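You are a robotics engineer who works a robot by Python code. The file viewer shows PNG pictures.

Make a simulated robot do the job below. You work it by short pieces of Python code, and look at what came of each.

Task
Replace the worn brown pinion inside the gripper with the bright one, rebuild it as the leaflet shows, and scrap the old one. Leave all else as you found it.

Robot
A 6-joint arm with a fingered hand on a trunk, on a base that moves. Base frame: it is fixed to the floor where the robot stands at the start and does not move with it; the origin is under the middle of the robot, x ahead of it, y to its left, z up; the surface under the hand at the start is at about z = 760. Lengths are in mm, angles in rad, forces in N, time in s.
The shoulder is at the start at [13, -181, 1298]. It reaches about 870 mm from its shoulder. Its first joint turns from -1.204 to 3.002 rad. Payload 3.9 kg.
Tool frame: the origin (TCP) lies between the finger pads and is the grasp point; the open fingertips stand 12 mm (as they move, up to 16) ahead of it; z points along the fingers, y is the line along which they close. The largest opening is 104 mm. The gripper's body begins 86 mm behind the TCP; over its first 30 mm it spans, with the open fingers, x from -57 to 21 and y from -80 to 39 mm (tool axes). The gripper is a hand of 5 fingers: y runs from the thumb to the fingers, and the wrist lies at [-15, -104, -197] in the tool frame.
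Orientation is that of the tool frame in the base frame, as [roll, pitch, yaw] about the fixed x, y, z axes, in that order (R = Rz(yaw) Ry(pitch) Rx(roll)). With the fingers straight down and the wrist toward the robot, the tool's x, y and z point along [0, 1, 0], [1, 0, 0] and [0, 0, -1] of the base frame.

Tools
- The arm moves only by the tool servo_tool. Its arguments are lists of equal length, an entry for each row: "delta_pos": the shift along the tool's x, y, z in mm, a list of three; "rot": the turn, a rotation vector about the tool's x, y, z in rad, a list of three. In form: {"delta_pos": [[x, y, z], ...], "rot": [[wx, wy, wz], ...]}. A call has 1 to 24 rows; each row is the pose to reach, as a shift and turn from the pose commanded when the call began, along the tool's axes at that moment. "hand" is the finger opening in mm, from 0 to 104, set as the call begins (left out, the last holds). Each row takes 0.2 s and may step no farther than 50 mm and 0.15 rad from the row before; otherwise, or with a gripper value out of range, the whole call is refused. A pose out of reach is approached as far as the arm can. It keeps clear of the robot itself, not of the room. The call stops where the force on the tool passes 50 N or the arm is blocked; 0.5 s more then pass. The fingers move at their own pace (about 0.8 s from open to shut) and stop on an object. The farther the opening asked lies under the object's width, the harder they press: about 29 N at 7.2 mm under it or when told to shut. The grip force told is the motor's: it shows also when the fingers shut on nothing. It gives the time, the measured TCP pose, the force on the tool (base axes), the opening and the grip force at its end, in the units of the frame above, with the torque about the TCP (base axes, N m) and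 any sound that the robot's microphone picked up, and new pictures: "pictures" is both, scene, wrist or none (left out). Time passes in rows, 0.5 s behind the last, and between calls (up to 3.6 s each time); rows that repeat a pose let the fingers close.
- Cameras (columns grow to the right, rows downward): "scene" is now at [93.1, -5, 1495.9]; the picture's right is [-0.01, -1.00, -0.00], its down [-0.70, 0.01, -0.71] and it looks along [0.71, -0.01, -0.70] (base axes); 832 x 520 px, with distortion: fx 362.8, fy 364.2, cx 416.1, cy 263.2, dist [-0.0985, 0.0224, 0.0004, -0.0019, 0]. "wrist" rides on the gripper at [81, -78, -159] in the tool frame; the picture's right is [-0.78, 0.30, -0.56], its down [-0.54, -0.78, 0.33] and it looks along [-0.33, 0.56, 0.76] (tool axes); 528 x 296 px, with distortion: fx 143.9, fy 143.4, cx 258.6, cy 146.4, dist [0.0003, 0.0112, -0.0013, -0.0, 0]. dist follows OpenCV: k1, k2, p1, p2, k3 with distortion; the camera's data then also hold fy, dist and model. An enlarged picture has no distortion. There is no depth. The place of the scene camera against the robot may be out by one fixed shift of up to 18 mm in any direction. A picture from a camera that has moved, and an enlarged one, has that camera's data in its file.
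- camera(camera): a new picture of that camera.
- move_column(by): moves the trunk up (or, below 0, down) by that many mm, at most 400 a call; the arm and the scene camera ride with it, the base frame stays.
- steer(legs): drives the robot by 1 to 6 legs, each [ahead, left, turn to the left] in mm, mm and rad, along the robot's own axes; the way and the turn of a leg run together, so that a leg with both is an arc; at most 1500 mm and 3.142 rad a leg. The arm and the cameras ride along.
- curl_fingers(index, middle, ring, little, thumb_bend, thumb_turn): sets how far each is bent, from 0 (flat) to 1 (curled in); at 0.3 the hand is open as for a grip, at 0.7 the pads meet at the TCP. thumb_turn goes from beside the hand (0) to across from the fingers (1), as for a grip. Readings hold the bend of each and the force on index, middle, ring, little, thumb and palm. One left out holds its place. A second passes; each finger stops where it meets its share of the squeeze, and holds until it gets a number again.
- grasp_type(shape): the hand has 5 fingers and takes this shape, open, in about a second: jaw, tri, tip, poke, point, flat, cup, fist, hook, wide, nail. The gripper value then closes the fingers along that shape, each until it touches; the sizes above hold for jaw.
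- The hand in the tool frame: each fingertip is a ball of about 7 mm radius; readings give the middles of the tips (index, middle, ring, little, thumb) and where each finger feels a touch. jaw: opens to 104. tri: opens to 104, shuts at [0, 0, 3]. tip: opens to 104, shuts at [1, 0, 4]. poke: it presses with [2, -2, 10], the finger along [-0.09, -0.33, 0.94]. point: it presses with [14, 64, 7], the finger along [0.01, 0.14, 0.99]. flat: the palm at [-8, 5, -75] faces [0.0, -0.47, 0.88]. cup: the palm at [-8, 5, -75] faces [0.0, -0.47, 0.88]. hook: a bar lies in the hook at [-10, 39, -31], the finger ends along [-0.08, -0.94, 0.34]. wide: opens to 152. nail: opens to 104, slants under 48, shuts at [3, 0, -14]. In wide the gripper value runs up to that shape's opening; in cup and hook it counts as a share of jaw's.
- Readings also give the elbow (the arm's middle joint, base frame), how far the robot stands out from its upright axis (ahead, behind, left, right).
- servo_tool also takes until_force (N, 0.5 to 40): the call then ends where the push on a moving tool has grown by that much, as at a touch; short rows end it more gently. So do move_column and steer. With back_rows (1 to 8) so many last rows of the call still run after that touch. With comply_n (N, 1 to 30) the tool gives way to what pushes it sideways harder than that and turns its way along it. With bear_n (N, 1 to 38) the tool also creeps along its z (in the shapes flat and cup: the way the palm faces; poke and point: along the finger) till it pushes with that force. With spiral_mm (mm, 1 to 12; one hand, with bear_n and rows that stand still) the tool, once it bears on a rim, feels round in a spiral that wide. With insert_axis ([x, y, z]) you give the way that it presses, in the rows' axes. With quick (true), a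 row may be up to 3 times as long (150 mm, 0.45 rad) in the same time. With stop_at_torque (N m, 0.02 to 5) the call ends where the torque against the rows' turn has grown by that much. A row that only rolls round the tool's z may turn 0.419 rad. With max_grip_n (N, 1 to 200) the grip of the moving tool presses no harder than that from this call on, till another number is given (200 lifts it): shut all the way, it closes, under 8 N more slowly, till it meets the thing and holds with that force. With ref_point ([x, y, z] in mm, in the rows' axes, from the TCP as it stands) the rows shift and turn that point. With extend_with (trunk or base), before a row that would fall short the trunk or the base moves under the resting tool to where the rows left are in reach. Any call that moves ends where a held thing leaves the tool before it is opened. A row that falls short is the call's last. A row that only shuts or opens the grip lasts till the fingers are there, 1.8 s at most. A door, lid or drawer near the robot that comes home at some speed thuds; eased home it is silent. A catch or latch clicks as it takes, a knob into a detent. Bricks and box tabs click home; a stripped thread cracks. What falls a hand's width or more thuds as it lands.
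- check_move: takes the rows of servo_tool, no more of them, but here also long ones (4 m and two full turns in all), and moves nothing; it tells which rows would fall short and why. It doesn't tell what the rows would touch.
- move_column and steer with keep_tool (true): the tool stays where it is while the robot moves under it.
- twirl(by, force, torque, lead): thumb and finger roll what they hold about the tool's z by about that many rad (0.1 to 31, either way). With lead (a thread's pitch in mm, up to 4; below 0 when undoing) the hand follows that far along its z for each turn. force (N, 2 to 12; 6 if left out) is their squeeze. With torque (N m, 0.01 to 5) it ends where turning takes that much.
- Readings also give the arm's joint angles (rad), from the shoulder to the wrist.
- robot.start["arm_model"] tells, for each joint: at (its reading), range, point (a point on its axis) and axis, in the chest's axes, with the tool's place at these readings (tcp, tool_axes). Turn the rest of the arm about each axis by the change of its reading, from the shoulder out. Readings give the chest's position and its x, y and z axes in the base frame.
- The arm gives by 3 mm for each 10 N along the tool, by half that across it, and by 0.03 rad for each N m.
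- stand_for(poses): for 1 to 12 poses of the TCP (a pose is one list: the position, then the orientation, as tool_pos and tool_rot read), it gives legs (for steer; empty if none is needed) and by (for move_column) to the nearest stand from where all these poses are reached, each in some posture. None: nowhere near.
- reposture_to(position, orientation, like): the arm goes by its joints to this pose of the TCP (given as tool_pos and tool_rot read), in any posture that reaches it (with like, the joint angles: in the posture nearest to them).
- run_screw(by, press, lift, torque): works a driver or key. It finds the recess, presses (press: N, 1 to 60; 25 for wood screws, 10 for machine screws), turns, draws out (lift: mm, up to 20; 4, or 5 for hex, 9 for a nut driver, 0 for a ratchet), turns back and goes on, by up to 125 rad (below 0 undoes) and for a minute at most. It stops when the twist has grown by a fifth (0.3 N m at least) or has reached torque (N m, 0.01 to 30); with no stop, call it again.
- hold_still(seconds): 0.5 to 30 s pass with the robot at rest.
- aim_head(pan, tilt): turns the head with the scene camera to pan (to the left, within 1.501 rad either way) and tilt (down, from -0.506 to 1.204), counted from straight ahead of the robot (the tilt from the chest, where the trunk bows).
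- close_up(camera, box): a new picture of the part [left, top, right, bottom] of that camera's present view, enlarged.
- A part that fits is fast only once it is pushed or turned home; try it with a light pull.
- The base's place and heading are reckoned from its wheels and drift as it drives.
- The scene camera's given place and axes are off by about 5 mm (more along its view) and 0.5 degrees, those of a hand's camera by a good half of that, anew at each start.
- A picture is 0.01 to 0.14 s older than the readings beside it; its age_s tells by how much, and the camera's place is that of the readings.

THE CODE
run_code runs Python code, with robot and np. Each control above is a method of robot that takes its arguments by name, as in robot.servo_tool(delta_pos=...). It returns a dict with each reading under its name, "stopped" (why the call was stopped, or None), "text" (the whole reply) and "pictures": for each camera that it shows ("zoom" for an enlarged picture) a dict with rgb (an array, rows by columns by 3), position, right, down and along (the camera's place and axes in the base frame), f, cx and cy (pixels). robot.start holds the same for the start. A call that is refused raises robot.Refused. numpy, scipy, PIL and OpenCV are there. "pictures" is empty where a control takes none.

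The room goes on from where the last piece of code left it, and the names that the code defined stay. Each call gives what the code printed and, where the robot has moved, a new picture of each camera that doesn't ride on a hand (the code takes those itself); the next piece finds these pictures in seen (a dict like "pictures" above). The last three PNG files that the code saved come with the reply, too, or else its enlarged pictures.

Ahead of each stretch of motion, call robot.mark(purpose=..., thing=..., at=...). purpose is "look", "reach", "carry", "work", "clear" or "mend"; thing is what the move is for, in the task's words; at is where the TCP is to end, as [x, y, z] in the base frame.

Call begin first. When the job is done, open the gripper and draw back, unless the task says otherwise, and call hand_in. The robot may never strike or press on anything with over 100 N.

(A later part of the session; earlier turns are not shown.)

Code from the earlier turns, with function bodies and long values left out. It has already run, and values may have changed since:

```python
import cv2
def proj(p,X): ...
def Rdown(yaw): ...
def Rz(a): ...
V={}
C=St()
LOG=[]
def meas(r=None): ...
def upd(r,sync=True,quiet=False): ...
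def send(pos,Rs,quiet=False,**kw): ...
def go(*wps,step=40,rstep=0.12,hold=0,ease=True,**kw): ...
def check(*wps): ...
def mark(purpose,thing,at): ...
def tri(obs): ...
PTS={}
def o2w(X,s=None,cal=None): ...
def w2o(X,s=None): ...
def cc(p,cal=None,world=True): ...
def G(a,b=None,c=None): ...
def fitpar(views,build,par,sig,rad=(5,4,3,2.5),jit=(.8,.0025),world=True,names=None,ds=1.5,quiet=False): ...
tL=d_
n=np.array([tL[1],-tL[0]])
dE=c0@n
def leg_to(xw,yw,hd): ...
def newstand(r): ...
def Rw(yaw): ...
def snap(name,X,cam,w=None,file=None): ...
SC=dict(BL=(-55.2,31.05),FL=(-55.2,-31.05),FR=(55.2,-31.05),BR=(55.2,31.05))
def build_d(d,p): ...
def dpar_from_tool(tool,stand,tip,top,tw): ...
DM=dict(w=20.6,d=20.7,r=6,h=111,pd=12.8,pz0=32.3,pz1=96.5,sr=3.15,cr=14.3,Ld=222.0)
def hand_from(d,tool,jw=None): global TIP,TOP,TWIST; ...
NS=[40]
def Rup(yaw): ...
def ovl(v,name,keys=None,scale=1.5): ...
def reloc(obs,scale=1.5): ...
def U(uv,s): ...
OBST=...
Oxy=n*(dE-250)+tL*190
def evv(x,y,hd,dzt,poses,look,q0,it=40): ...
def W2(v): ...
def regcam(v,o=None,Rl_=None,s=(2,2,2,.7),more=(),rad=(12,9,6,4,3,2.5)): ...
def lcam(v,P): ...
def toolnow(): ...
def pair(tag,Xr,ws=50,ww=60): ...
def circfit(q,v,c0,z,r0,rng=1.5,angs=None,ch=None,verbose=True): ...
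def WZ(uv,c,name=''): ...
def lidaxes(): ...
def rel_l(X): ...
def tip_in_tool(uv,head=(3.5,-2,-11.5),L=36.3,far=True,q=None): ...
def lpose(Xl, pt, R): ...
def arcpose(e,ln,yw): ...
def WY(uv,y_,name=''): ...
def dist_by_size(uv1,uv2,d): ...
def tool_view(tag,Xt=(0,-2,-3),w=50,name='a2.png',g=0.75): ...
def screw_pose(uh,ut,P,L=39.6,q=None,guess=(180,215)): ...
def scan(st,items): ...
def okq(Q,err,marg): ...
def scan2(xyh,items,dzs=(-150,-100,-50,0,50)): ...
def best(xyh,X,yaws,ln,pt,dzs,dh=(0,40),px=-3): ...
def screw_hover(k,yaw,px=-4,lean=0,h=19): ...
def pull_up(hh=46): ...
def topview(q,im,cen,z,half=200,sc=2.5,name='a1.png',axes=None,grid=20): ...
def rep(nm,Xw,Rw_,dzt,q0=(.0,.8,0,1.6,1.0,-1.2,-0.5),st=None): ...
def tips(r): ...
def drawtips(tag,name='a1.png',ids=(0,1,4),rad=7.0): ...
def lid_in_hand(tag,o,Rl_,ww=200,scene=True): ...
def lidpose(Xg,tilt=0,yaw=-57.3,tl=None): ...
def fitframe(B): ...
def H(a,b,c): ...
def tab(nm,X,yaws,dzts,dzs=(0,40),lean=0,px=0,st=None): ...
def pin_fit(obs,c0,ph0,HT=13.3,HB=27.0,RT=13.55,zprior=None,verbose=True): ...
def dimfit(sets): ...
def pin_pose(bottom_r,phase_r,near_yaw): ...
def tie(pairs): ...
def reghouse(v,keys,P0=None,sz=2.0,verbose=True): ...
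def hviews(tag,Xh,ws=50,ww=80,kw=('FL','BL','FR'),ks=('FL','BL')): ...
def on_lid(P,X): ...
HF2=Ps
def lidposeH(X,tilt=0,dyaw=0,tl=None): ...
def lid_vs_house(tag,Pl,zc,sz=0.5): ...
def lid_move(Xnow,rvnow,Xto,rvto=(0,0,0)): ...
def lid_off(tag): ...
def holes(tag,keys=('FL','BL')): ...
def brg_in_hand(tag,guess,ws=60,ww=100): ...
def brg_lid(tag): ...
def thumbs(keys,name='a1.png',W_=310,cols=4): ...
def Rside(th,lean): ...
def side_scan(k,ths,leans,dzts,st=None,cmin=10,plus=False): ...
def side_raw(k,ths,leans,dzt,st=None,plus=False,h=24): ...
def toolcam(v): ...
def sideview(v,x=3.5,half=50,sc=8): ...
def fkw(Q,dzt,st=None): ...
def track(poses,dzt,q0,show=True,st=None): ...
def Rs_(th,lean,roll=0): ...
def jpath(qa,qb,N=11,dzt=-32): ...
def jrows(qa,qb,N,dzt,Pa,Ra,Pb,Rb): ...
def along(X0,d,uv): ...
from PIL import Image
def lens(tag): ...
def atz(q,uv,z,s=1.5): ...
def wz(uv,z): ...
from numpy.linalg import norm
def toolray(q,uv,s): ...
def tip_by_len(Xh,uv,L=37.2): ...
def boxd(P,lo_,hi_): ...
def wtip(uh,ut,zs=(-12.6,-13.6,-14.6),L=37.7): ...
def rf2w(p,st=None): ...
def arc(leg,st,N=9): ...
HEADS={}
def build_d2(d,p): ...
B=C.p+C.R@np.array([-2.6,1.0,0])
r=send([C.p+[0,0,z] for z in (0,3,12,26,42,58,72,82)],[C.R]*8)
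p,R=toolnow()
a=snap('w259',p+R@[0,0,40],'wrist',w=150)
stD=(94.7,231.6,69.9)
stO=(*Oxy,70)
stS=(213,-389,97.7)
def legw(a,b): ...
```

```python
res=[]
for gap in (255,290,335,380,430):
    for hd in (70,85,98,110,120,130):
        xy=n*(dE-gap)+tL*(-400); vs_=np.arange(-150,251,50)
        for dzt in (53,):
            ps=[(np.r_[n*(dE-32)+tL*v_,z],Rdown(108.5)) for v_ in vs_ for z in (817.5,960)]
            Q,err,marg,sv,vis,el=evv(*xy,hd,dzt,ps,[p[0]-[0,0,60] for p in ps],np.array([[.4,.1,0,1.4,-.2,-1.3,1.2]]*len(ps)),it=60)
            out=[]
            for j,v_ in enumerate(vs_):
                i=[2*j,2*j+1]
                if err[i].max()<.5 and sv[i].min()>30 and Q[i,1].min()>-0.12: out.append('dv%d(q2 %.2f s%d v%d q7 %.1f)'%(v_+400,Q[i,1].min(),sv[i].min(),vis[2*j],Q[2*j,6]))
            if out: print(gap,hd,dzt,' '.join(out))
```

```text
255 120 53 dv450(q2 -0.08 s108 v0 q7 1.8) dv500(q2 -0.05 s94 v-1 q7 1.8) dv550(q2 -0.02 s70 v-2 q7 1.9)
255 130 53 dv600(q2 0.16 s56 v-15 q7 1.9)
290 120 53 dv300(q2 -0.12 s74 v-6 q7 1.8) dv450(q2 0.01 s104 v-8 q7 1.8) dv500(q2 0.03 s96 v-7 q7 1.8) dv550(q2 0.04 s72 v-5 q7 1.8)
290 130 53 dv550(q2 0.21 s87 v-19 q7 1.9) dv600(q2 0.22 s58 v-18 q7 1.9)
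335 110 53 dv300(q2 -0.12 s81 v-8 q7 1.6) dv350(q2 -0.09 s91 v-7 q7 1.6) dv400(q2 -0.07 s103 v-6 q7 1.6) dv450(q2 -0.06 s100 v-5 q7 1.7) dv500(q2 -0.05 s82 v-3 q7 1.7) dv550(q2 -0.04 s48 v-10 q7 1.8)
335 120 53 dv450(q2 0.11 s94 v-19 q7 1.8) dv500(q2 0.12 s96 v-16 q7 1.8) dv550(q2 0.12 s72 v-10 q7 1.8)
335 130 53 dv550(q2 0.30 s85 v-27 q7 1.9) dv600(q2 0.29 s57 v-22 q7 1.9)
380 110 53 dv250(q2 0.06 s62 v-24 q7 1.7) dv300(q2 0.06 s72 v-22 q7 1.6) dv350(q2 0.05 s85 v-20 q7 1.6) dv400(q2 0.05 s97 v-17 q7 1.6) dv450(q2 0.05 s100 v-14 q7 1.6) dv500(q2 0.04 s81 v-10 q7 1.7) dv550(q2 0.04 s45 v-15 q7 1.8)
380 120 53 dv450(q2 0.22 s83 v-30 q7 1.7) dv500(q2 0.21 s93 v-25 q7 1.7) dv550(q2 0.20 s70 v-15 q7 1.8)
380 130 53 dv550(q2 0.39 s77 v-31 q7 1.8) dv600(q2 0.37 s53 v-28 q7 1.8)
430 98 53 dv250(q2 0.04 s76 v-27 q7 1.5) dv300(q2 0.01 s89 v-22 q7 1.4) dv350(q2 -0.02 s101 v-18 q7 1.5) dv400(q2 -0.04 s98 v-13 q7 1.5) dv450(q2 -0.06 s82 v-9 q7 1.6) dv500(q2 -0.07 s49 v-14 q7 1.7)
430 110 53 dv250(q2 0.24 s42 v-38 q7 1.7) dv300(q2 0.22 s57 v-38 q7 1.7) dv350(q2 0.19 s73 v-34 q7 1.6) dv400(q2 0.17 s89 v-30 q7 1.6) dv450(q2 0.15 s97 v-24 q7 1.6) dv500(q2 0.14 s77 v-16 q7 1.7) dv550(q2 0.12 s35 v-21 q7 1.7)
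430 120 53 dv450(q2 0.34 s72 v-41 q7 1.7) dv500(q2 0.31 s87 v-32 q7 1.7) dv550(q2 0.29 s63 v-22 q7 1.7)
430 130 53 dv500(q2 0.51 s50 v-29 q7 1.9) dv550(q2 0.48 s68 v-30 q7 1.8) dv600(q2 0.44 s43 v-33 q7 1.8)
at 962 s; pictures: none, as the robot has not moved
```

```python
stW=(*(n*(dE-292)+tL*(-405)),119); print(stW)
for st in (stS,stW):
  for yw in range(200,281,10):
    ps=[(H(*SC[k],z),Rdown(yw)) for k in SC for z in (178,215)]
    Q,err,marg,sv,vis,el=evv(*st,53,ps,[H(*SC[k],8) for k in SC for z in (0,1)],np.array([[.3,.8,0,1.8,1.2,-1.5,-.6]]*8),it=70)
    print(st[2],yw,'err %.0f marg %.2f sv %.0f'%(err.max(),marg.min(),sv.min()),'vis',vis[::2].round(0),'q2',Q[::2,1].round(1))
tp=(480,-680,1042)
for st,dz in ((stD,-250),(stO,-250),(stO,53)):
    for ry in (45,55,65): rep('travel %d'%ry,rf2w(tp,st),Rdown(st[2]+ry),dz,q0=[1.6,.6,0,1.1,.2,-1.8,0],st=st)
for s in arc(legw(stO,stW),stO): print(np.round(s,0),'gap %.0f'%(dE-n@np.array(s[:2])),'hand',rf2w(tp,s).round(0))
```

```text
(np.float64(166.88825439004745), np.float64(-371.275626921528), 119)
97.7 200 err 0 marg 0.15 sv 9 vis [82. 67. 47. 69.] q2 [0.4 0.2 0.8 1.1]
97.7 210 err 0 marg 0.18 sv 7 vis [84. 67. 55. 69.] q2 [0.5 0.3 1.  1.1]
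97.7 220 err 0 marg 0.23 sv 14 vis [90. 75. 66. 69.] q2 [0.5 0.4 1.  1.1]
97.7 230 err 0 marg 0.28 sv 22 vis [90. 87. 66. 69.] q2 [0.5 0.4 1.1 1.1]
97.7 240 err 0 marg 0.24 sv 32 vis [90. 91. 66. 69.] q2 [0.5 0.4 1.  1. ]
97.7 250 err 0 marg 0.17 sv 41 vis [90. 91. 66. 69.] q2 [0.5 0.4 1.  1. ]
97.7 260 err 0 marg 0.09 sv 49 vis [90. 91. 66. 69.] q2 [0.5 0.4 0.9 0.9]
97.7 270 err 2 marg 0.00 sv 57 vis [88. 91. 66. 69.] q2 [0.5 0.4 0.8 0.8]
97.7 280 err 32 marg 0.00 sv 62 vis [75. 83. 66. 69.] q2 [0.4 0.4 0.8 0.8]
119 200 err 206 marg 0.00 sv 2 vis [41. 43.  7.  9.] q2 [1.4 1.3 1.2 1.3]
119 210 err 190 marg 0.04 sv 1 vis [41. 43. 10.  9.] q2 [1.5 1.3 1.4 1.5]
119 220 err 186 marg 0.23 sv 1 vis [41. 43. 10.  9.] q2 [1.5 1.4 1.5 1.5]
119 230 err 167 marg 0.52 sv 1 vis [41. 43. 10.  9.] q2 [1.5 1.5 1.5 1.6]
119 240 err 165 marg 0.05 sv 2 vis [41. 43. 10.  9.] q2 [1.8 1.5 1.6 1.8]
119 250 err 153 marg 0.12 sv 2 vis [41. 43. 10.  9.] q2 [1.7 1.7 1.6 1.7]
119 260 err 147 marg 0.00 sv 1 vis [41. 43. 10.  9.] q2 [1.7 1.7 1.8 1.8]
119 270 err 130 marg 0.13 sv 2 vis [41. 43. 10.  9.] q2 [1.8 1.7 1.8 1.8]
119 280 err 102 marg 0.30 sv 0 vis [41. 43. 10.  9.] q2 [1.5 1.8 1.7 1.7]
travel 45 -250 err 0.0 marg 0.13 sv 42 vis -1 [ 1.53  0.94  0.    1.16  0.28 -1.88  0.12] {'A': 56}
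travel 55 -250 err 0.0 marg 0.14 sv 38 vis 9 [ 1.54  0.97  0.    1.14  0.4  -1.87 -0.01] {'A': 59}
travel 65 -250 err 0.0 marg 0.14 sv 36 vis 15 [ 1.59  0.98  0.    1.08  0.49 -1.87 -0.17] {'A': 63}
travel 45 -250 err 0.0 marg 0.13 sv 42 vis -1 [ 1.53  0.94  0.    1.16  0.28 -1.88  0.12] {'A': 50}
travel 55 -250 err 0.0 marg 0.14 sv 38 vis 9 [ 1.54  0.97  0.    1.14  0.4  -1.87 -0.01] {'A': 55}
travel 65 -250 err 0.0 marg 0.14 sv 36 vis 15 [ 1.59  0.98  0.    1.08  0.49 -1.87 -0.17] {'A': 62}
travel 45 53 err 0.0 marg 0.82 sv 55 vis 34 [ 0.53  0.88  0.    1.11  0.48 -1.19  0.46] {}
travel 55 53 err 0.0 marg 0.87 sv 51 vis 47 [ 0.52  0.92  0.    1.1   0.63 -1.14  0.26] {}
travel 65 53 err 0.0 marg 0.89 sv 46 vis 49 [ 0.54  0.95  0.    1.06  0.78 -1.12  0.02] {}
[ 19. 206.  70.] gap 250 hand [ 822.  425. 1042.]
[  9. 130.  76.] gap 283 hand [ 784.  433. 1042.]
[ 8. 53. 82.] gap 309 hand [ 746.  437. 1042.]
[ 15. -23.  88.] gap 326 hand [ 708.  437. 1042.]
[ 30. -99.  94.] gap 336 hand [ 670.  433. 1042.]
[  53. -172.  101.] gap 337 hand [ 633.  425. 1042.]
[  84. -242.  107.] gap 330 hand [ 597.  413. 1042.]
[ 122. -309.  113.] gap 315 hand [ 562.  398. 1042.]
[ 167. -371.  119.] gap 292 hand [ 529.  378. 1042.]
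at 962 s; pictures: none, as the robot has not moved
```

```python
Pt=w2o(rf2w(tp,stD)); mark('carry','red electric screwdriver',w2o(np.array([529,378,1042.])))
r=go((C.p+[-22,-10,10],C.R),(Pt,Rw(stD[2]+48)),step=30,rstep=.08); print(r['joint angles'])
if not r['stopped']:
    r=robot.steer(legs=[leg_to(*stO)]); upd(r); newstand(r)
if not r['stopped']:
    r=robot.move_column(by=303,keep_tool=True); upd(r); print(r['joint angles'],r['trunk travel left (down, up)'])
if not r['stopped']:
    r=robot.steer(legs=[leg_to(*stW)]); upd(r); newstand(r)
    r=robot.aim_head(pan=-0.75,tilt=0.9); upd(r,sync=False,quiet=True)
```

```text
t 964.4 pos [ 926.1  402.7 1042.4] rpy [-180.02   -0.06  114.53] F [0.1, -1.2, -3.7] M [0.0, 0.02, -0.01] w 29.4 gf 29.2 ff [15.4, 9.2, 4.1, 0.0, 27.5, 0.0] stop None
   > touch: [[6.6, 20.2, 4.6], [-10.7, 19.7, 4.1], [-23.0, 17.0, 0.4], -, [0.0, -21.9, 3.5]]
   > joints allow a turn about the tool's z of: [1.396, -0.873]
   > stops so far: 2
[1.496, 0.935, 0.0, 1.182, 0.314, -1.876, 0.112]
t 966.2 pos [ 849.1  383.1 1041.4] rpy [-180.02   -0.06  114.53] F [0.4, 0.2, -3.8] M [0.01, 0.01, -0.02] w 29.4 gf 29.1 ff [15.2, 9.2, 4.6, 0.0, 27.7, 0.0] stop None
   > touch: [[6.4, 19.9, 3.7], [-11.6, 20.2, 4.4], [-23.7, 16.8, 0.1], -, [0.2, -22.0, 2.8]]
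   > stops so far: 2
stand 16 (38.7, 205.3, 1.165) [-16.91  -0.75   0.05]
t 971.4 pos [ 848.6  381.5 1039.7] rpy [-179.79   -0.11  114.82] F [-0.2, 0.6, -3.0] M [0.02, -0.05, 0.0] w 29.9 gf 29.1 ff [15.6, 9.1, 9.2, 0.0, 28.8, 0.0] stop None
   > touch: [[4.2, 20.1, 3.7], [-9.7, 18.9, 3.6], [-23.0, 15.6, 0.7], -, [-0.6, -21.7, 3.5]]
   > out of reach, approached as far as the arm can: row 1
   > stops so far: 2
[0.518, 0.88, 0.0, 1.126, 0.503, -1.182, 0.414] [-457.0, 0.0]
t 975.2 pos [ 570.1  340.  1041.2] rpy [-179.85   -0.06  160.89] F [1.0, 1.1, -3.2] M [0.01, 0.0, -0.03] w 29.2 gf 29.0 ff [15.8, 8.4, 5.9, 0.0, 27.2, 0.0] stop None
   > touch: [[6.9, 19.1, 4.0], [-11.0, 18.6, 4.2], [-23.3, 15.8, 0.5], -, [0.1, -21.8, 2.7]]
   > stops so far: 2
stand 17 (138.1, -367.8, 1.97) [13.16  5.28  0.05]
at 976 s; pictures: scene
```

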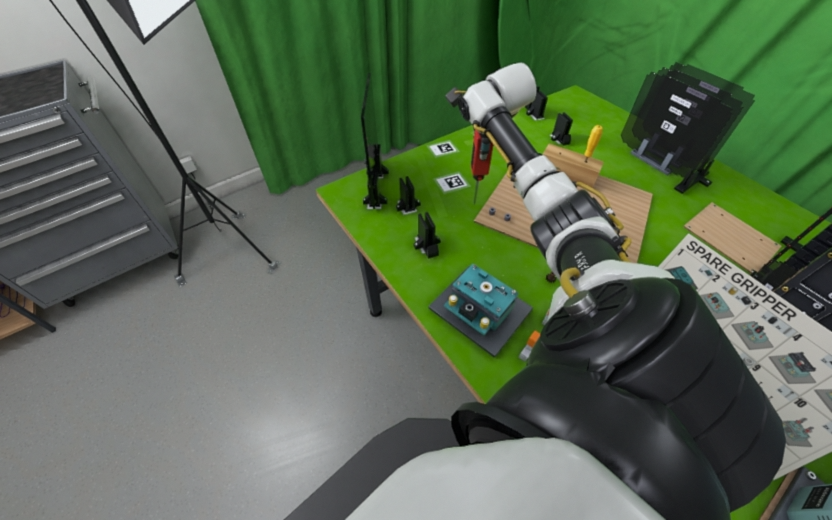

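```python
a=snap('s260a',w2o(PTS['t1']*.5+PTS['t3']*.5),'scene',w=70); ovl(a,'a1.png',keys=['t1','t2','t3','t4'])
b=snap('s260b',w2o(H(0,0,0)),'scene',w=100); ovl(b,'a2.png',keys=['brg'])
p,R=meas(); c=snap('s260c',p+R@[0,0,70],'scene',w=130); ovl(c,'a3.png',keys=['x'])
```

```text
at 976 s; pictures: a1.png, a2.png, a3.png
```

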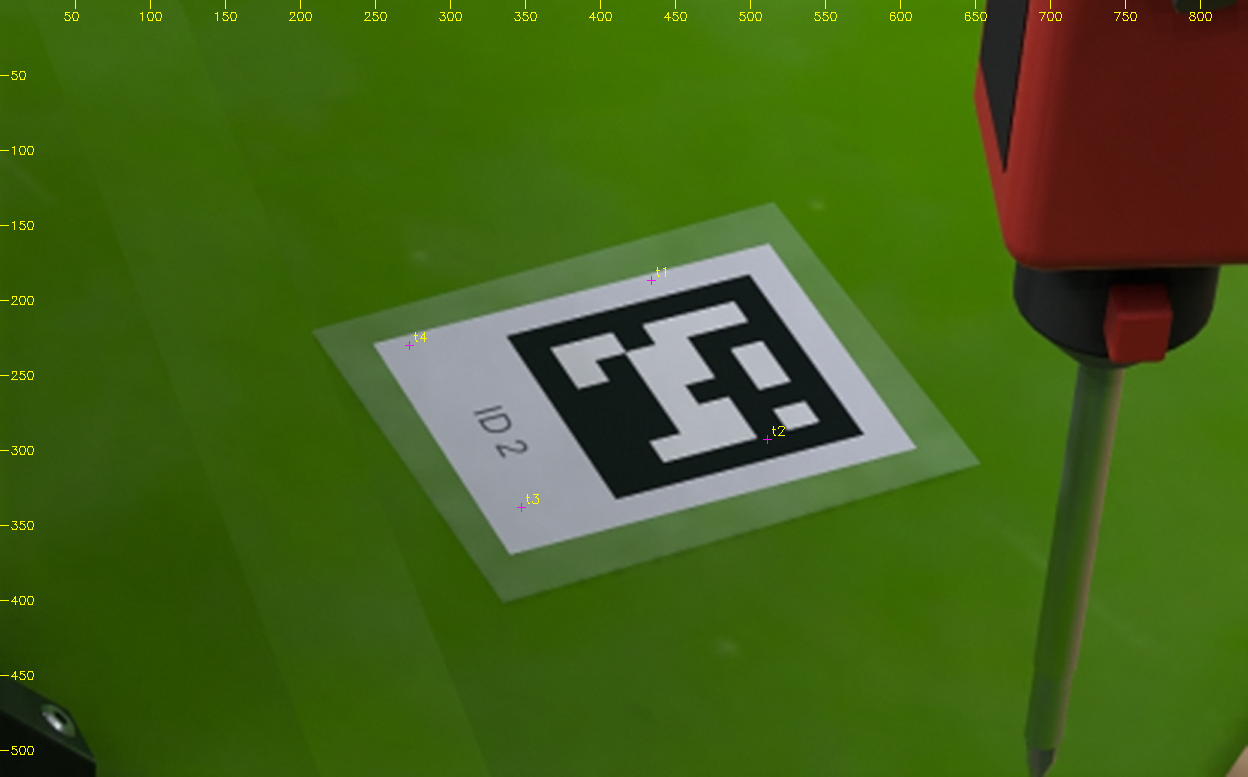

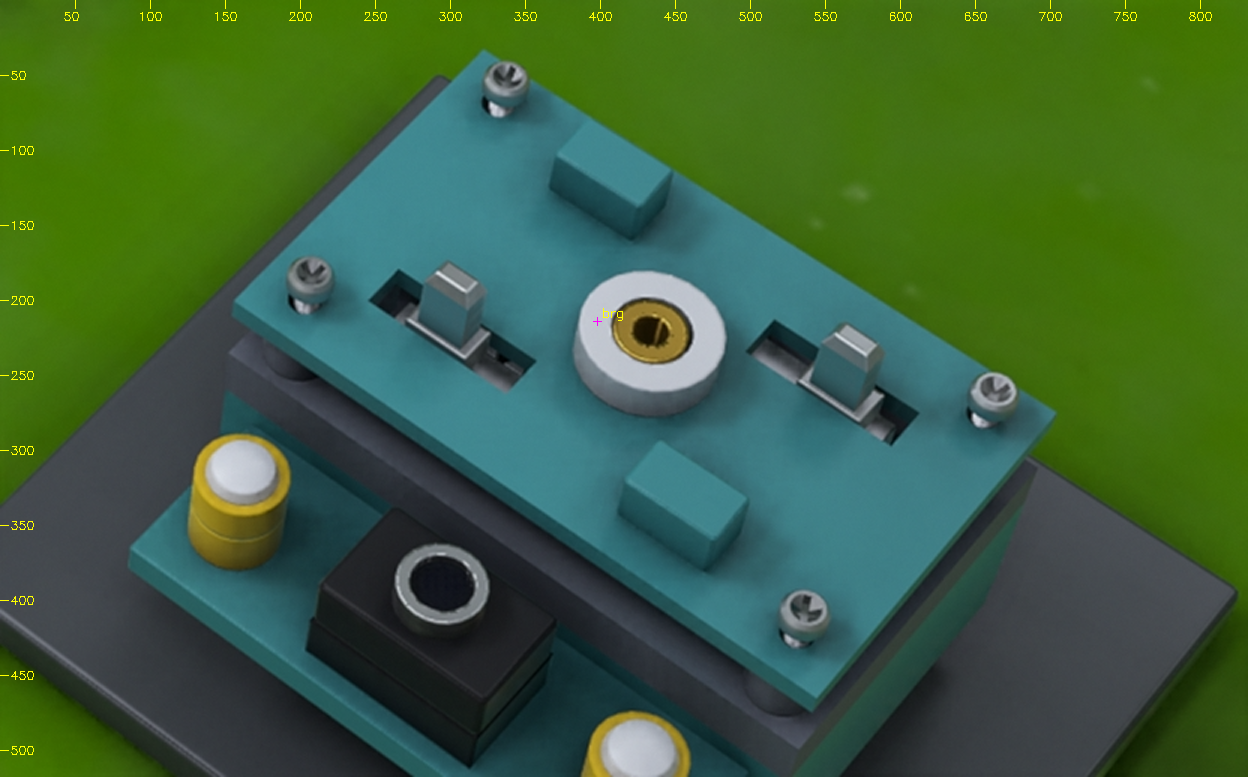

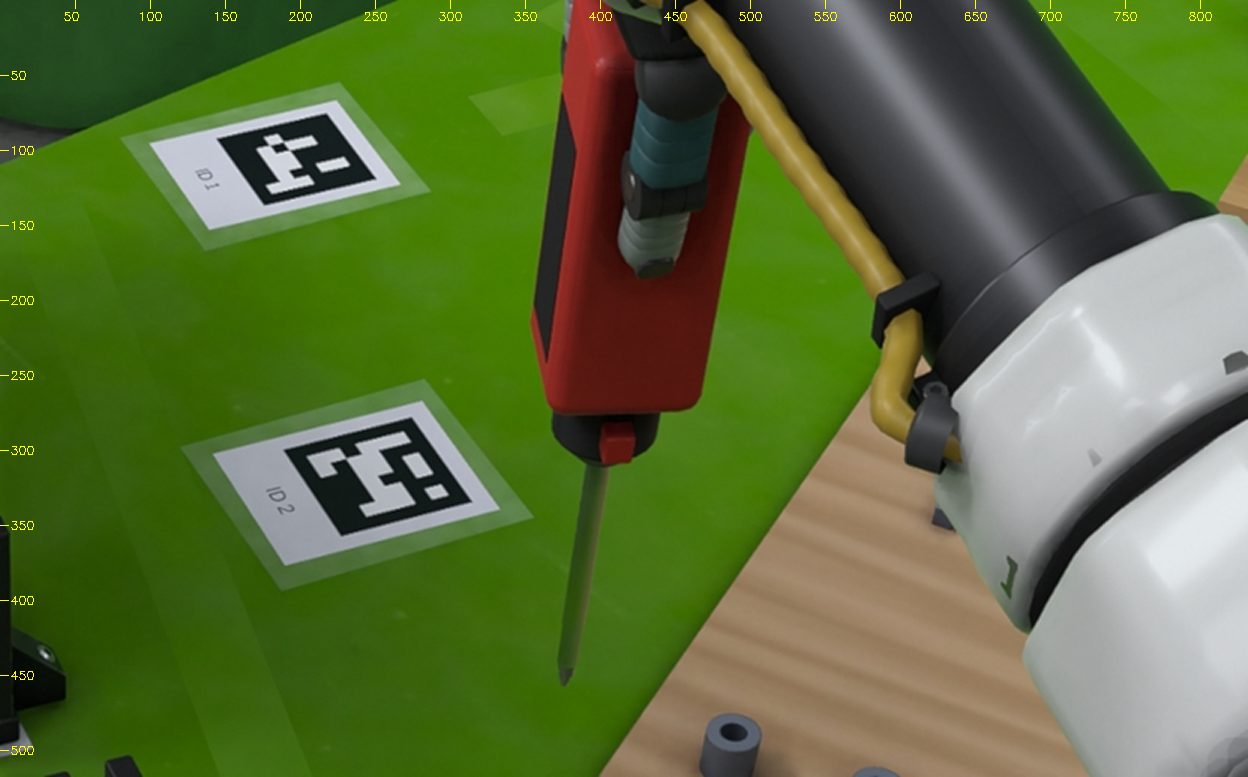

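```python
reloc({'s260a':{'t1':(750,275),'t2':(864,434),'t3':(616,499),'t4':(507,337)},'s260b':{tuple(H(0,0,8.7)):(652,331),tuple(H(-65.4,40.25,0)):(484,50),tuple(H(65.4,40.25,0)):(1055,413),tuple(H(65.4,-40.25,0)):(817,698),tuple(H(-65.4,-40.25,0)):(234,300)}})
P1=regcam(V['s254'],HF2[0],HF2[1],s=(2,2,.02,1)); P2=regcam(V['s260b'],HF2[0],HF2[1],s=(2,2,.02,1))
for k,u1,u2 in (('BL',(234,251),(507,75)),('BR',(738,58),(996,387)),('FL',(447,567),(312,271)),('FR',(969,349),(806,606))):
    X,e=tri([(lcam(V['s254'],P1),U(u1,1.5)),(lcam(V['s260b'],P2),U(u2,1.5))]); HEADS[k]=X; print(k,X.round(2),'err %.1f'%e)
TIP=np.array([-2.,-2,178]); TOP=np.array([-2.,-1,-47.5]); TWIST=0.
def fit_driver():
    NS[0]+=1; t=str(NS[0]); p,R=meas()
    vs=[snap('sB'+t,p+R@[0,0,75],'scene',w=139),snap('wB'+t,p+R@[0,0,40],'wrist',w=130),snap('wT'+t,p+R@[0,0,150],'wrist',w=60)]
    for v in vs: v['jid']=v['cam']
    d=dict(DM,**dpar_from_tool((p,R),C.stand,TIP,TOP,TWIST))
    d=fitpar(vs,build_d,d,dict(tx=6,ty=6,tz=4,rx=2,ry=2,dyaw=6),rad=(14,10,7,5,3),jit=(2,.006),ds=2,names=['a1.png','a2.png',None]); hand_from(d,(p,R)); return d
d=fit_driver()
```

```text
stand 17 change [-0.09 -3.99 18.98] rms mm 0.37 world [ 151.17 -366.51] 116.98174362197271 gap 305.40318603047643
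n [586] med 0.65 x=465.18(0.05) y=110.92(0.06) z=852.29(0.02) yaw=-57.67(0.06)
n [606] med 0.45 x=464.53(0.05) y=111.20(0.06) z=852.29(0.02) yaw=-57.67(0.07)
BL [-54.79  32.24   7.87] err 0.0
BR [55.32 31.87  7.61] err 0.2
FL [-55.23 -29.61   7.26] err 0.2
FR [ 54.85 -29.68   6.76] err 0.1
n [219, 163, 80] med 0.22 tx=533.70(1.99) ty=366.28(2.25) tz=863.13(1.99) rx=-0.20(0.39) ry=0.14(0.25) dyaw=-13.69(0.39)
TIP [ -1.57  -4.07 179.28] TOP [ -1.68  -3.31 -46.22] twist -1.3
at 976 s; pictures: a1.png, a2.png
```

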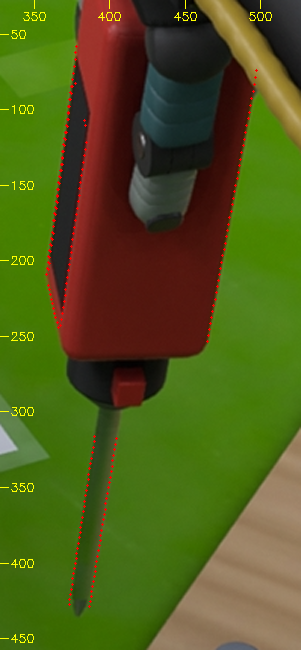

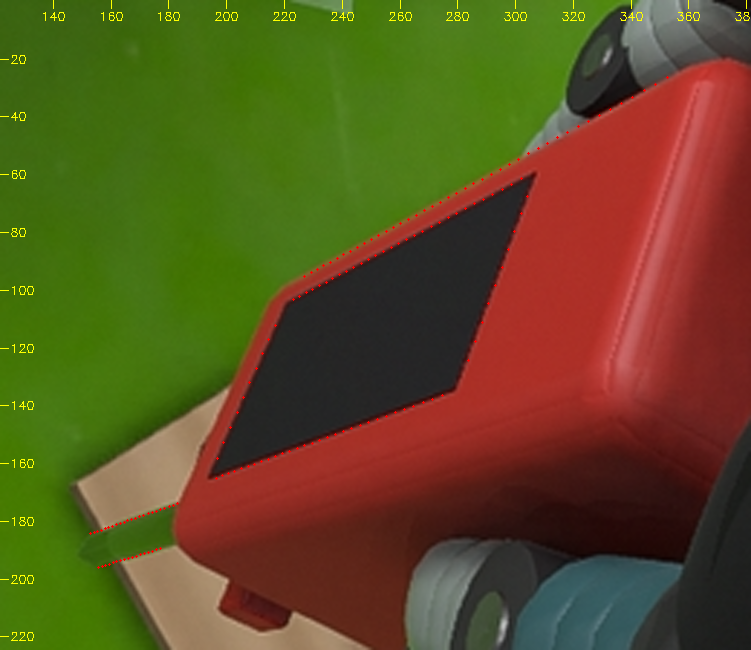

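```python
old=[k for k in V if V[k].get('stand')==7 and V[k].get('cam')=='scene']; print(old)
def lens2(tag,o=None,R_=None):
    v=V[tag]; P=regcam(v,HF2[0] if o is None else o,HF2[1] if R_ is None else R_,s=(3,3,.02,1.5)); ql=lcam(v,P)
    u=np.ravel(proj(ql,np.array([0,-63,-5.])))
    if not (30<u[0]<v['rgb'].shape[1]-30 and 30<u[1]<v['rgb'].shape[0]-30): print(tag,'lens out of view'); return
    c_,r_=circfit(ql,v,(0,-63,-5),-5,7.2,rng=1.0,verbose=False); c2,r2=circfit(ql,v,(0,0,8.7),8.7,13.5,rng=1.0,angs=np.arange(60,220,5),verbose=False)
    print(tag,'lens',c_[:2].round(2),'r %.2f'%r_,'view',((np.array([0,-63,-5])-ql['position'])/norm(ql['position']-[0,-63,-5])).round(2))
lens2('s260b')
for k in old[:8]:
    try: lens2(k,G(0,0,0),Rz(np.radians(-57.3)))
    except Exception as e: print(k,e)
```

```text
['s7', 'g30', 'h30', 'c30', 's31', 's32', 's33', 'sd34', 'sd35', 'sd36', 'sA41', 'sB41', 'sA42', 'sB42', 'sA43', 'sB43', 'sA44', 'sB44', 's42', 'sA45', 'sB45', 's44', 'sA46', 'sB46', 'sA47', 'sB47', 's45', 'sq', 'sA48', 'sB48', 'sA49', 'sB49', 'sA50', 'sB50', 'sA51', 'sB51', 'sA52', 'sB52', 'sA53', 'sB53', 'sA54', 'sB54']
n [606] med 0.45 x=464.53(0.05) y=111.20(0.06) z=852.29(0.02) yaw=-57.66(0.07)
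s260b lens [ -0.82 -62.76] r 7.18 view [-0.24  0.48 -0.85]
n [627] med 0.26 x=467.42(0.37) y=115.72(0.41) z=852.33(0.02) yaw=-57.39(0.49)
s7 lens [ -0.83 -61.71] r 6.66 view [-0.32  0.42 -0.85]
n [619] med 0.32 x=467.55(0.06) y=114.32(0.07) z=852.33(0.02) yaw=-57.28(0.09)
g30 lens [ -0.07 -63.03] r 7.15 view [-0.32  0.42 -0.85]
numpy/_core/fromnumeric.py:3860: RuntimeWarning: Mean of empty slice.
  return _methods._mean(a, axis=axis, dtype=dtype,
numpy/_core/_methods.py:144: RuntimeWarning: invalid value encountered in scalar divide
  ret = ret.dtype.type(ret / rcount)
n [0] med nan x=465.47(3.00) y=112.97(3.00) z=852.33(0.02) yaw=-57.30(1.50)
h30 lens out of view
n [0] med nan x=465.47(3.00) y=112.97(3.00) z=852.33(0.02) yaw=-57.30(1.50)
c30 lens out of view
n [613] med 0.27 x=467.46(0.06) y=114.24(0.07) z=852.33(0.02) yaw=-57.30(0.09)
s31 lens out of view
n [613] med 0.29 x=467.57(0.06) y=114.32(0.07) z=852.33(0.02) yaw=-57.28(0.09)
s32 lens out of view
n [611] med 0.29 x=467.49(0.06) y=114.28(0.07) z=852.33(0.02) yaw=-57.29(0.09)
s33 lens out of view
n [298] med 0.17 x=467.69(0.14) y=114.49(0.16) z=852.33(0.02) yaw=-57.24(0.20)
sd34 lens out of view
at 976 s; pictures: none, as the robot has not moved
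```

```python
st17=(151.2,-366.5,117.0); dzt=57
def E_(g,v_,z): return np.r_[n*(dE-g)+tL*v_,z]
Rg=Rup(108.6+1.3)
wps=[(np.array([455,245,1068.]),150),(E_(20,70,1030),124),(E_(50,70,940),111),(E_(42,70,820.3),109.9),(E_(21,70,820.3),109.9)]
track([(p,Rdown(y_)) for p,y_ in wps],dzt,C.r['joint angles'],st=st17)
check(*[(w2o(p),Rup(y_)) for p,y_ in wps])
a=snap('s261',w2o(E_(0,70,755)),'scene',w=80); q=cc(a); im=cv2.resize(a['rgb'],None,fx=1.5,fy=1.5,interpolation=cv2.INTER_CUBIC)
for v_ in range(0,141,20):
    for z in (760,745,735):
        u=np.ravel(proj(q,E_(0,v_,z))); cv2.circle(im,(int((u[0]+.5)*1.5),int((u[1]+.5)*1.5)),2,(255,0,255),-1)
Image.fromarray(im).save('a1.png')
```

```text
[ 455.  245. 1068.] [-0.23  1.36  1.95  0.64 -1.33  1.5 ] err 0.1 s1 low 1076 {}
[ 275.  165. 1030.] [ 0.32  0.07  1.85 -0.63 -1.98  1.12] err 0.0 s93 low 1038 {}
[246. 156. 940.] [ 0.28 -0.04  1.59 -0.71 -1.86  1.48] err 0.0 s113 low 948 {}
[254. 158. 820.] [ 0.23 -0.02  1.25 -0.66 -1.57  1.73] err 0.0 s103 low 828 {}
[274. 165. 820.] [ 0.23  0.03  1.26 -0.61 -1.57  1.72] err 0.0 s103 low 828 {}
would fall short: row 1 (row 1: the arm can't take that pose from this posture; short by 10.0 mm and 0.017 rad; another posture of the arm reaches the last pose; with extend_with the robot looks for a place from which the rows are in reach)
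at 976 s; pictures: scene, a1.png
```

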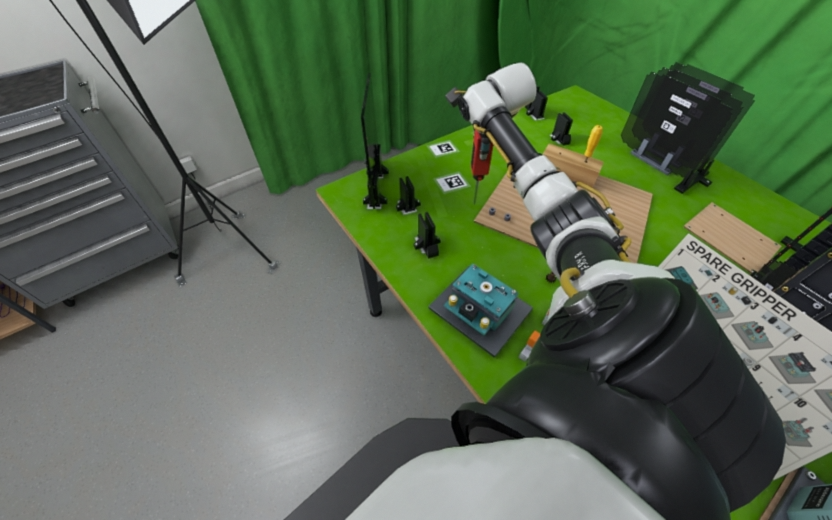

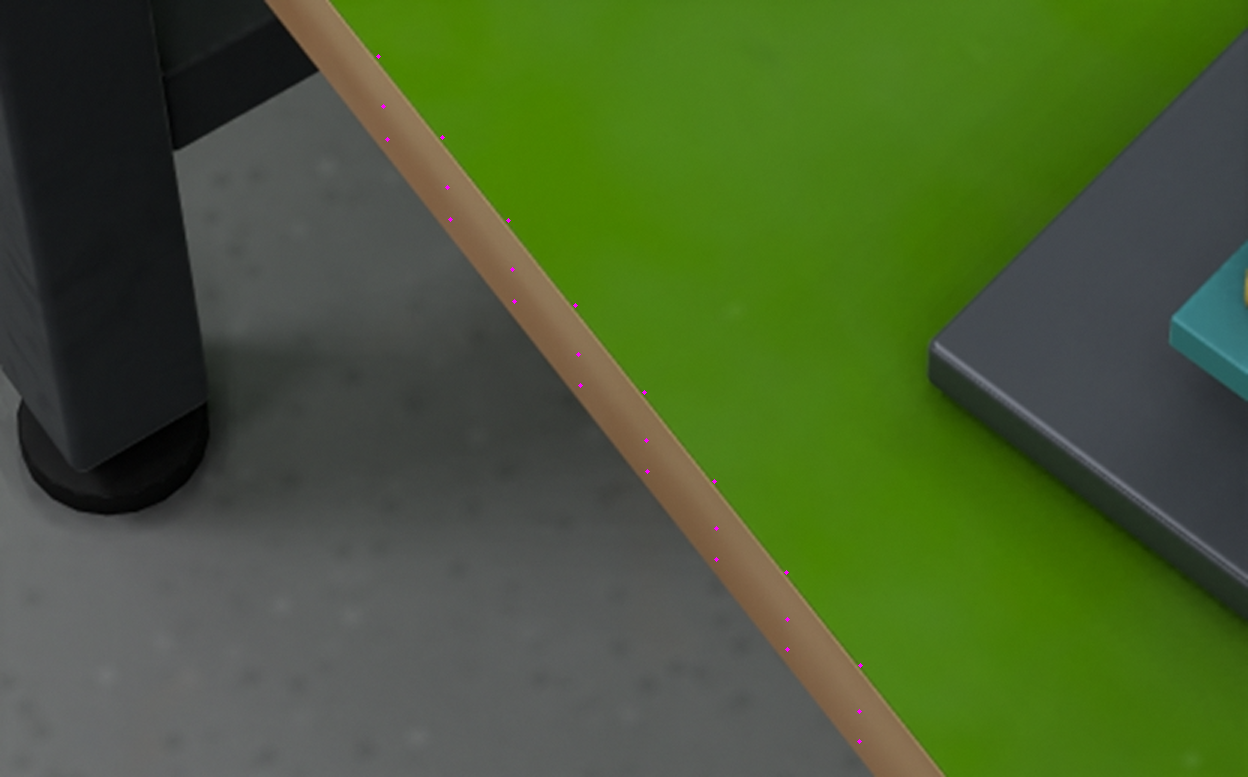

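```python
for cand in ([((485,300,1040),148),((420,255,1030),136),((340,215,1020),126),(E_(30,75,990),116)],[((480,305,1030),140),((410,255,1015),128),((335,215,1000),120),(E_(35,75,975),113)]):
    wps=[(np.array(p,float),y_) for p,y_ in cand]+[(E_(50,72,920),110.5),(E_(42,70,820.3),109.9),(E_(21,70,820.3),109.9)]
    track([(p,Rdown(y_)) for p,y_ in wps],dzt,C.r['joint angles'],st=st17)
    check(*[(w2o(p),Rup(y_)) for p,y_ in wps])
print(OBST['A'].min(0),OBST['A'].max(0))
```

```text
[ 485.  300. 1040.] [ 0.2   0.92  1.59  0.37 -1.43  1.03] err 0.0 s54 low 1048 {}
[ 420.  255. 1030.] [ 0.22  0.68  1.75  0.08 -1.72  1.19] err 0.0 s63 low 1038 {}
[ 340.  215. 1020.] [ 0.31  0.34  1.77 -0.32 -1.91  1.2 ] err 0.0 s84 low 1028 {}
[264. 167. 990.] [ 0.31  0.02  1.71 -0.67 -1.93  1.31] err 0.0 s105 low 998 {}
[246. 158. 920.] [ 0.27 -0.04  1.53 -0.7  -1.82  1.53] err 0.0 s114 low 928 {}
[254. 158. 820.] [ 0.23 -0.02  1.25 -0.66 -1.57  1.73] err 0.0 s103 low 828 {}
[274. 165. 820.] [ 0.23  0.03  1.26 -0.61 -1.57  1.72] err 0.0 s103 low 828 {}
every row is in reach
[ 480.  305. 1030.] [ 0.29  0.8   1.51  0.22 -1.51  1.07] err 0.0 s64 low 1038 {}
[ 410.  255. 1015.] [ 0.29  0.57  1.66 -0.06 -1.77  1.25] err 0.0 s74 low 1023 {}
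[ 335.  215. 1000.] [ 0.33  0.29  1.68 -0.38 -1.9   1.29] err 0.0 s92 low 1008 {}
[259. 165. 975.] [ 0.31  0.    1.66 -0.69 -1.92  1.38] err 0.0 s109 low 983 {}
[246. 158. 920.] [ 0.27 -0.04  1.53 -0.7  -1.82  1.53] err 0.0 s114 low 928 {}
[254. 158. 820.] [ 0.23 -0.02  1.25 -0.66 -1.57  1.73] err 0.0 s103 low 828 {}
[274. 165. 820.] [ 0.23  0.03  1.26 -0.61 -1.57  1.72] err 0.0 s103 low 828 {}
every row is in reach
[358.93 302.65 760.  ] [411.07 397.35 900.  ]
at 976 s; pictures: scene
```

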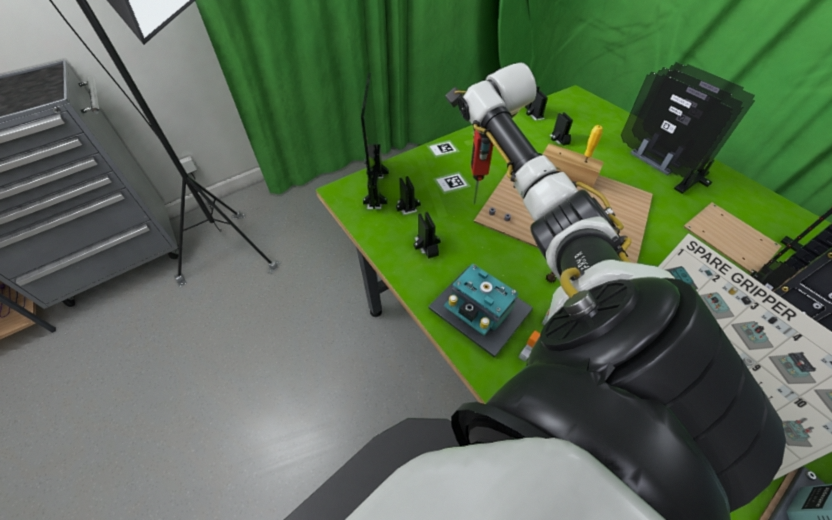

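```python
wps=[(np.array(p,float),y_) for p,y_ in [((485,300,1040),148),((420,255,1030),136),((340,215,1020),126),(E_(30,75,990),116),(E_(50,72,920),110.5),(E_(40,70,820.3),109.9)]]
mark('carry',"driver's direction bar to the table's edge",w2o(wps[-1][0]))
r=go(*[(w2o(p),Rup(y_)) for p,y_ in wps],step=36,rstep=.1); print(r['joint angles'])
p,R=meas(); print('gap',dE-n@o2w(p)[:2])
pair('262',p+R@[0,15,72],ws=60,ww=70)
```

```text
t 980.8 pos [281.5 146.3 819.5] rpy [179.79   0.06 106.11] F [1.3, 0.2, -3.5] M [0.03, 0.01, 0.02] w 28.8 gf 28.7 ff [15.7, 8.9, 3.9, 0.1, 26.5, 0.0] stop None
   > touch: [[6.7, 19.5, 4.7], [-11.4, 19.6, 3.7], [-23.0, 16.4, -0.8], -, [0.6, -23.3, 3.1]]
   > joints allow a turn about the tool's z of: [1.396, -4.538]
   > stops so far: 2
[0.222, -0.012, 0.0, 1.26, -0.658, -1.576, 1.723]
gap 39.22888698134409
at 981 s; pictures: scene, a1.png, a2.png
```

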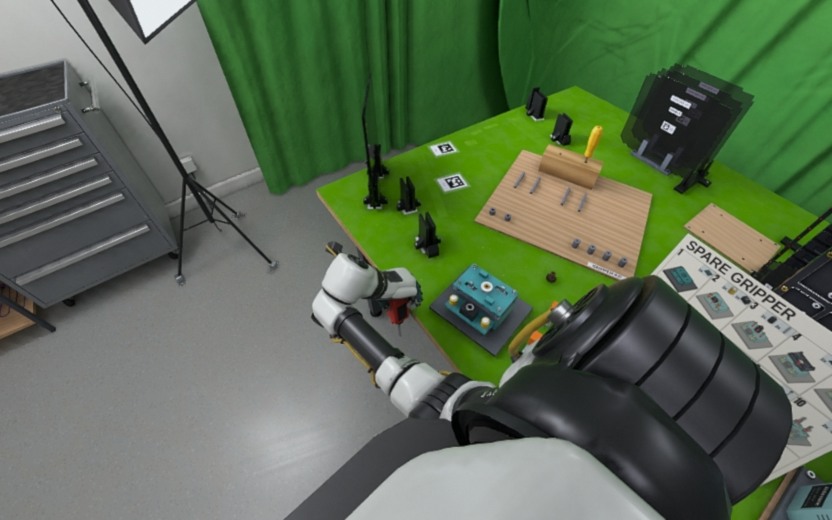

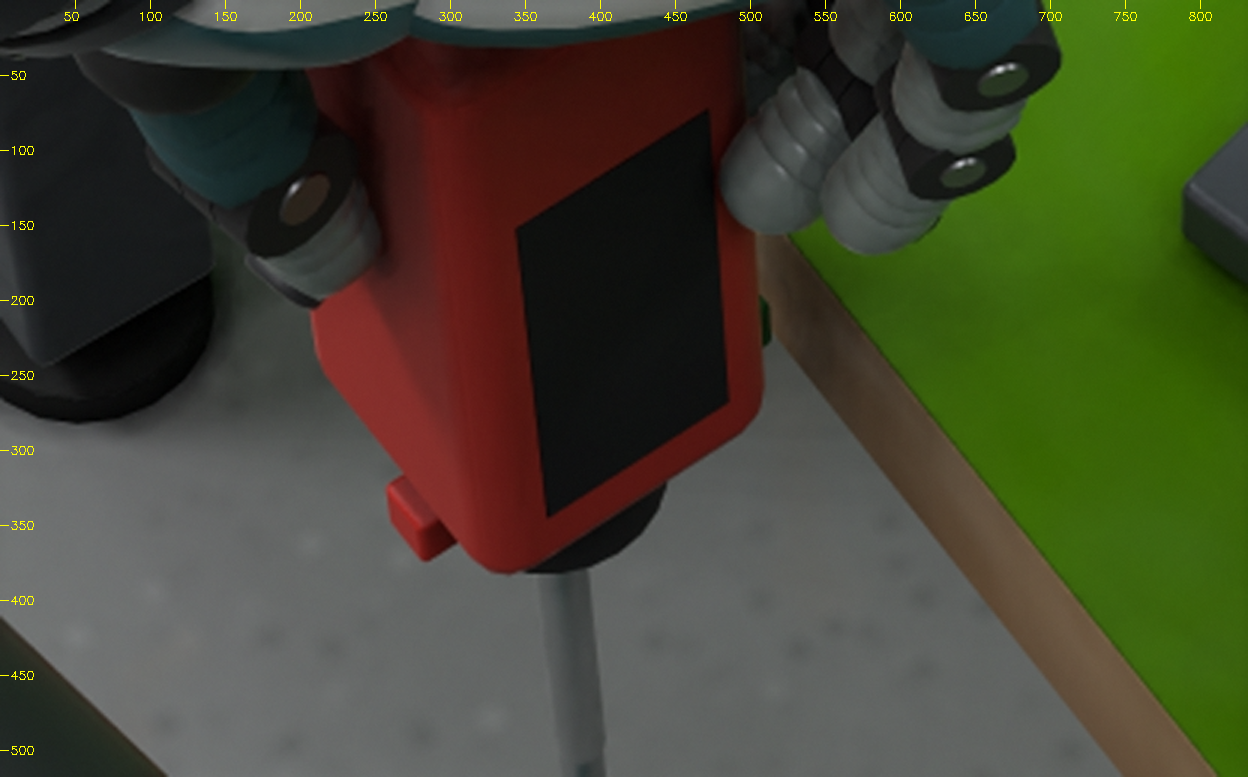

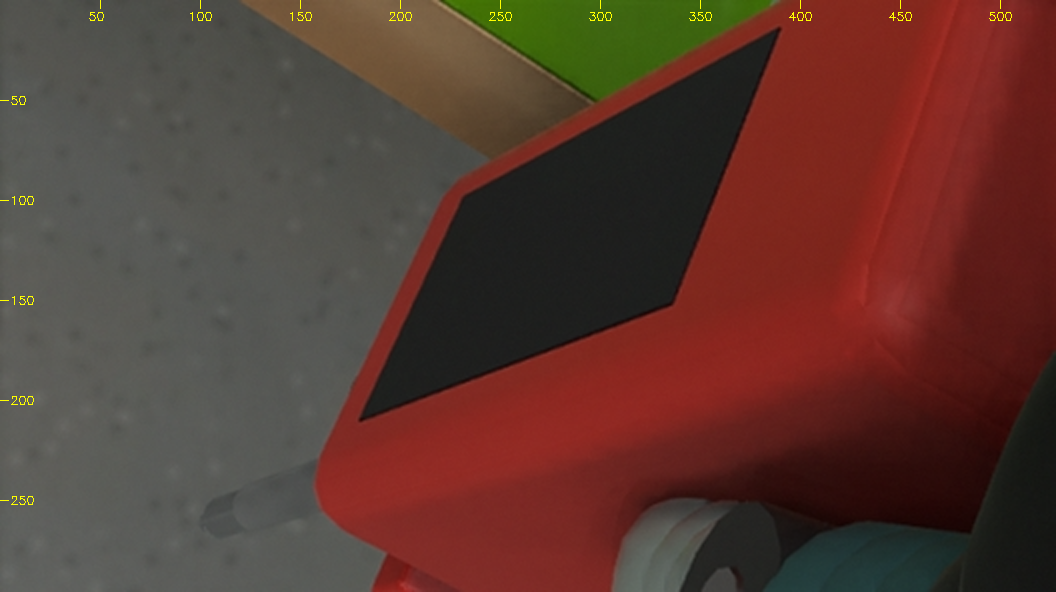

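```python
nr=W2(np.r_[n,0]); p0=C.p.copy(); mark('work',"driver's direction bar",p0+nr*18.5)
ss=[3,6]+list(np.arange(7.5,18.6,1.375))
r=send([p0+nr*s for s in ss],[C.R]*len(ss),until_force=7)
p,R=meas(); print('gap',dE-n@o2w(p)[:2]); pair('263',p+R@[0,5,72],ws=60,ww=90)
```

```text
t 983.5 pos [296.8 153.3 820.1] rpy [-179.62   -0.11  105.94] F [-5.7, -0.7, -1.3] M [-0.09, 0.31, -0.05] w 28.8 gf 29.1 ff [14.3, 7.5, 6.1, 0.0, 28.9, 0.0] stop None
   > touch: [[5.2, 18.8, 4.3], [-11.4, 17.9, 4.3], [-22.9, 14.5, 0.2], -, [0.6, -23.2, 2.8]]
   > joints allow a turn about the tool's z of: [1.396, -4.363]
   > heard: click
   > stops so far: 2
gap 22.672427950302165
at 984 s; pictures: scene, a1.png, a2.png
```

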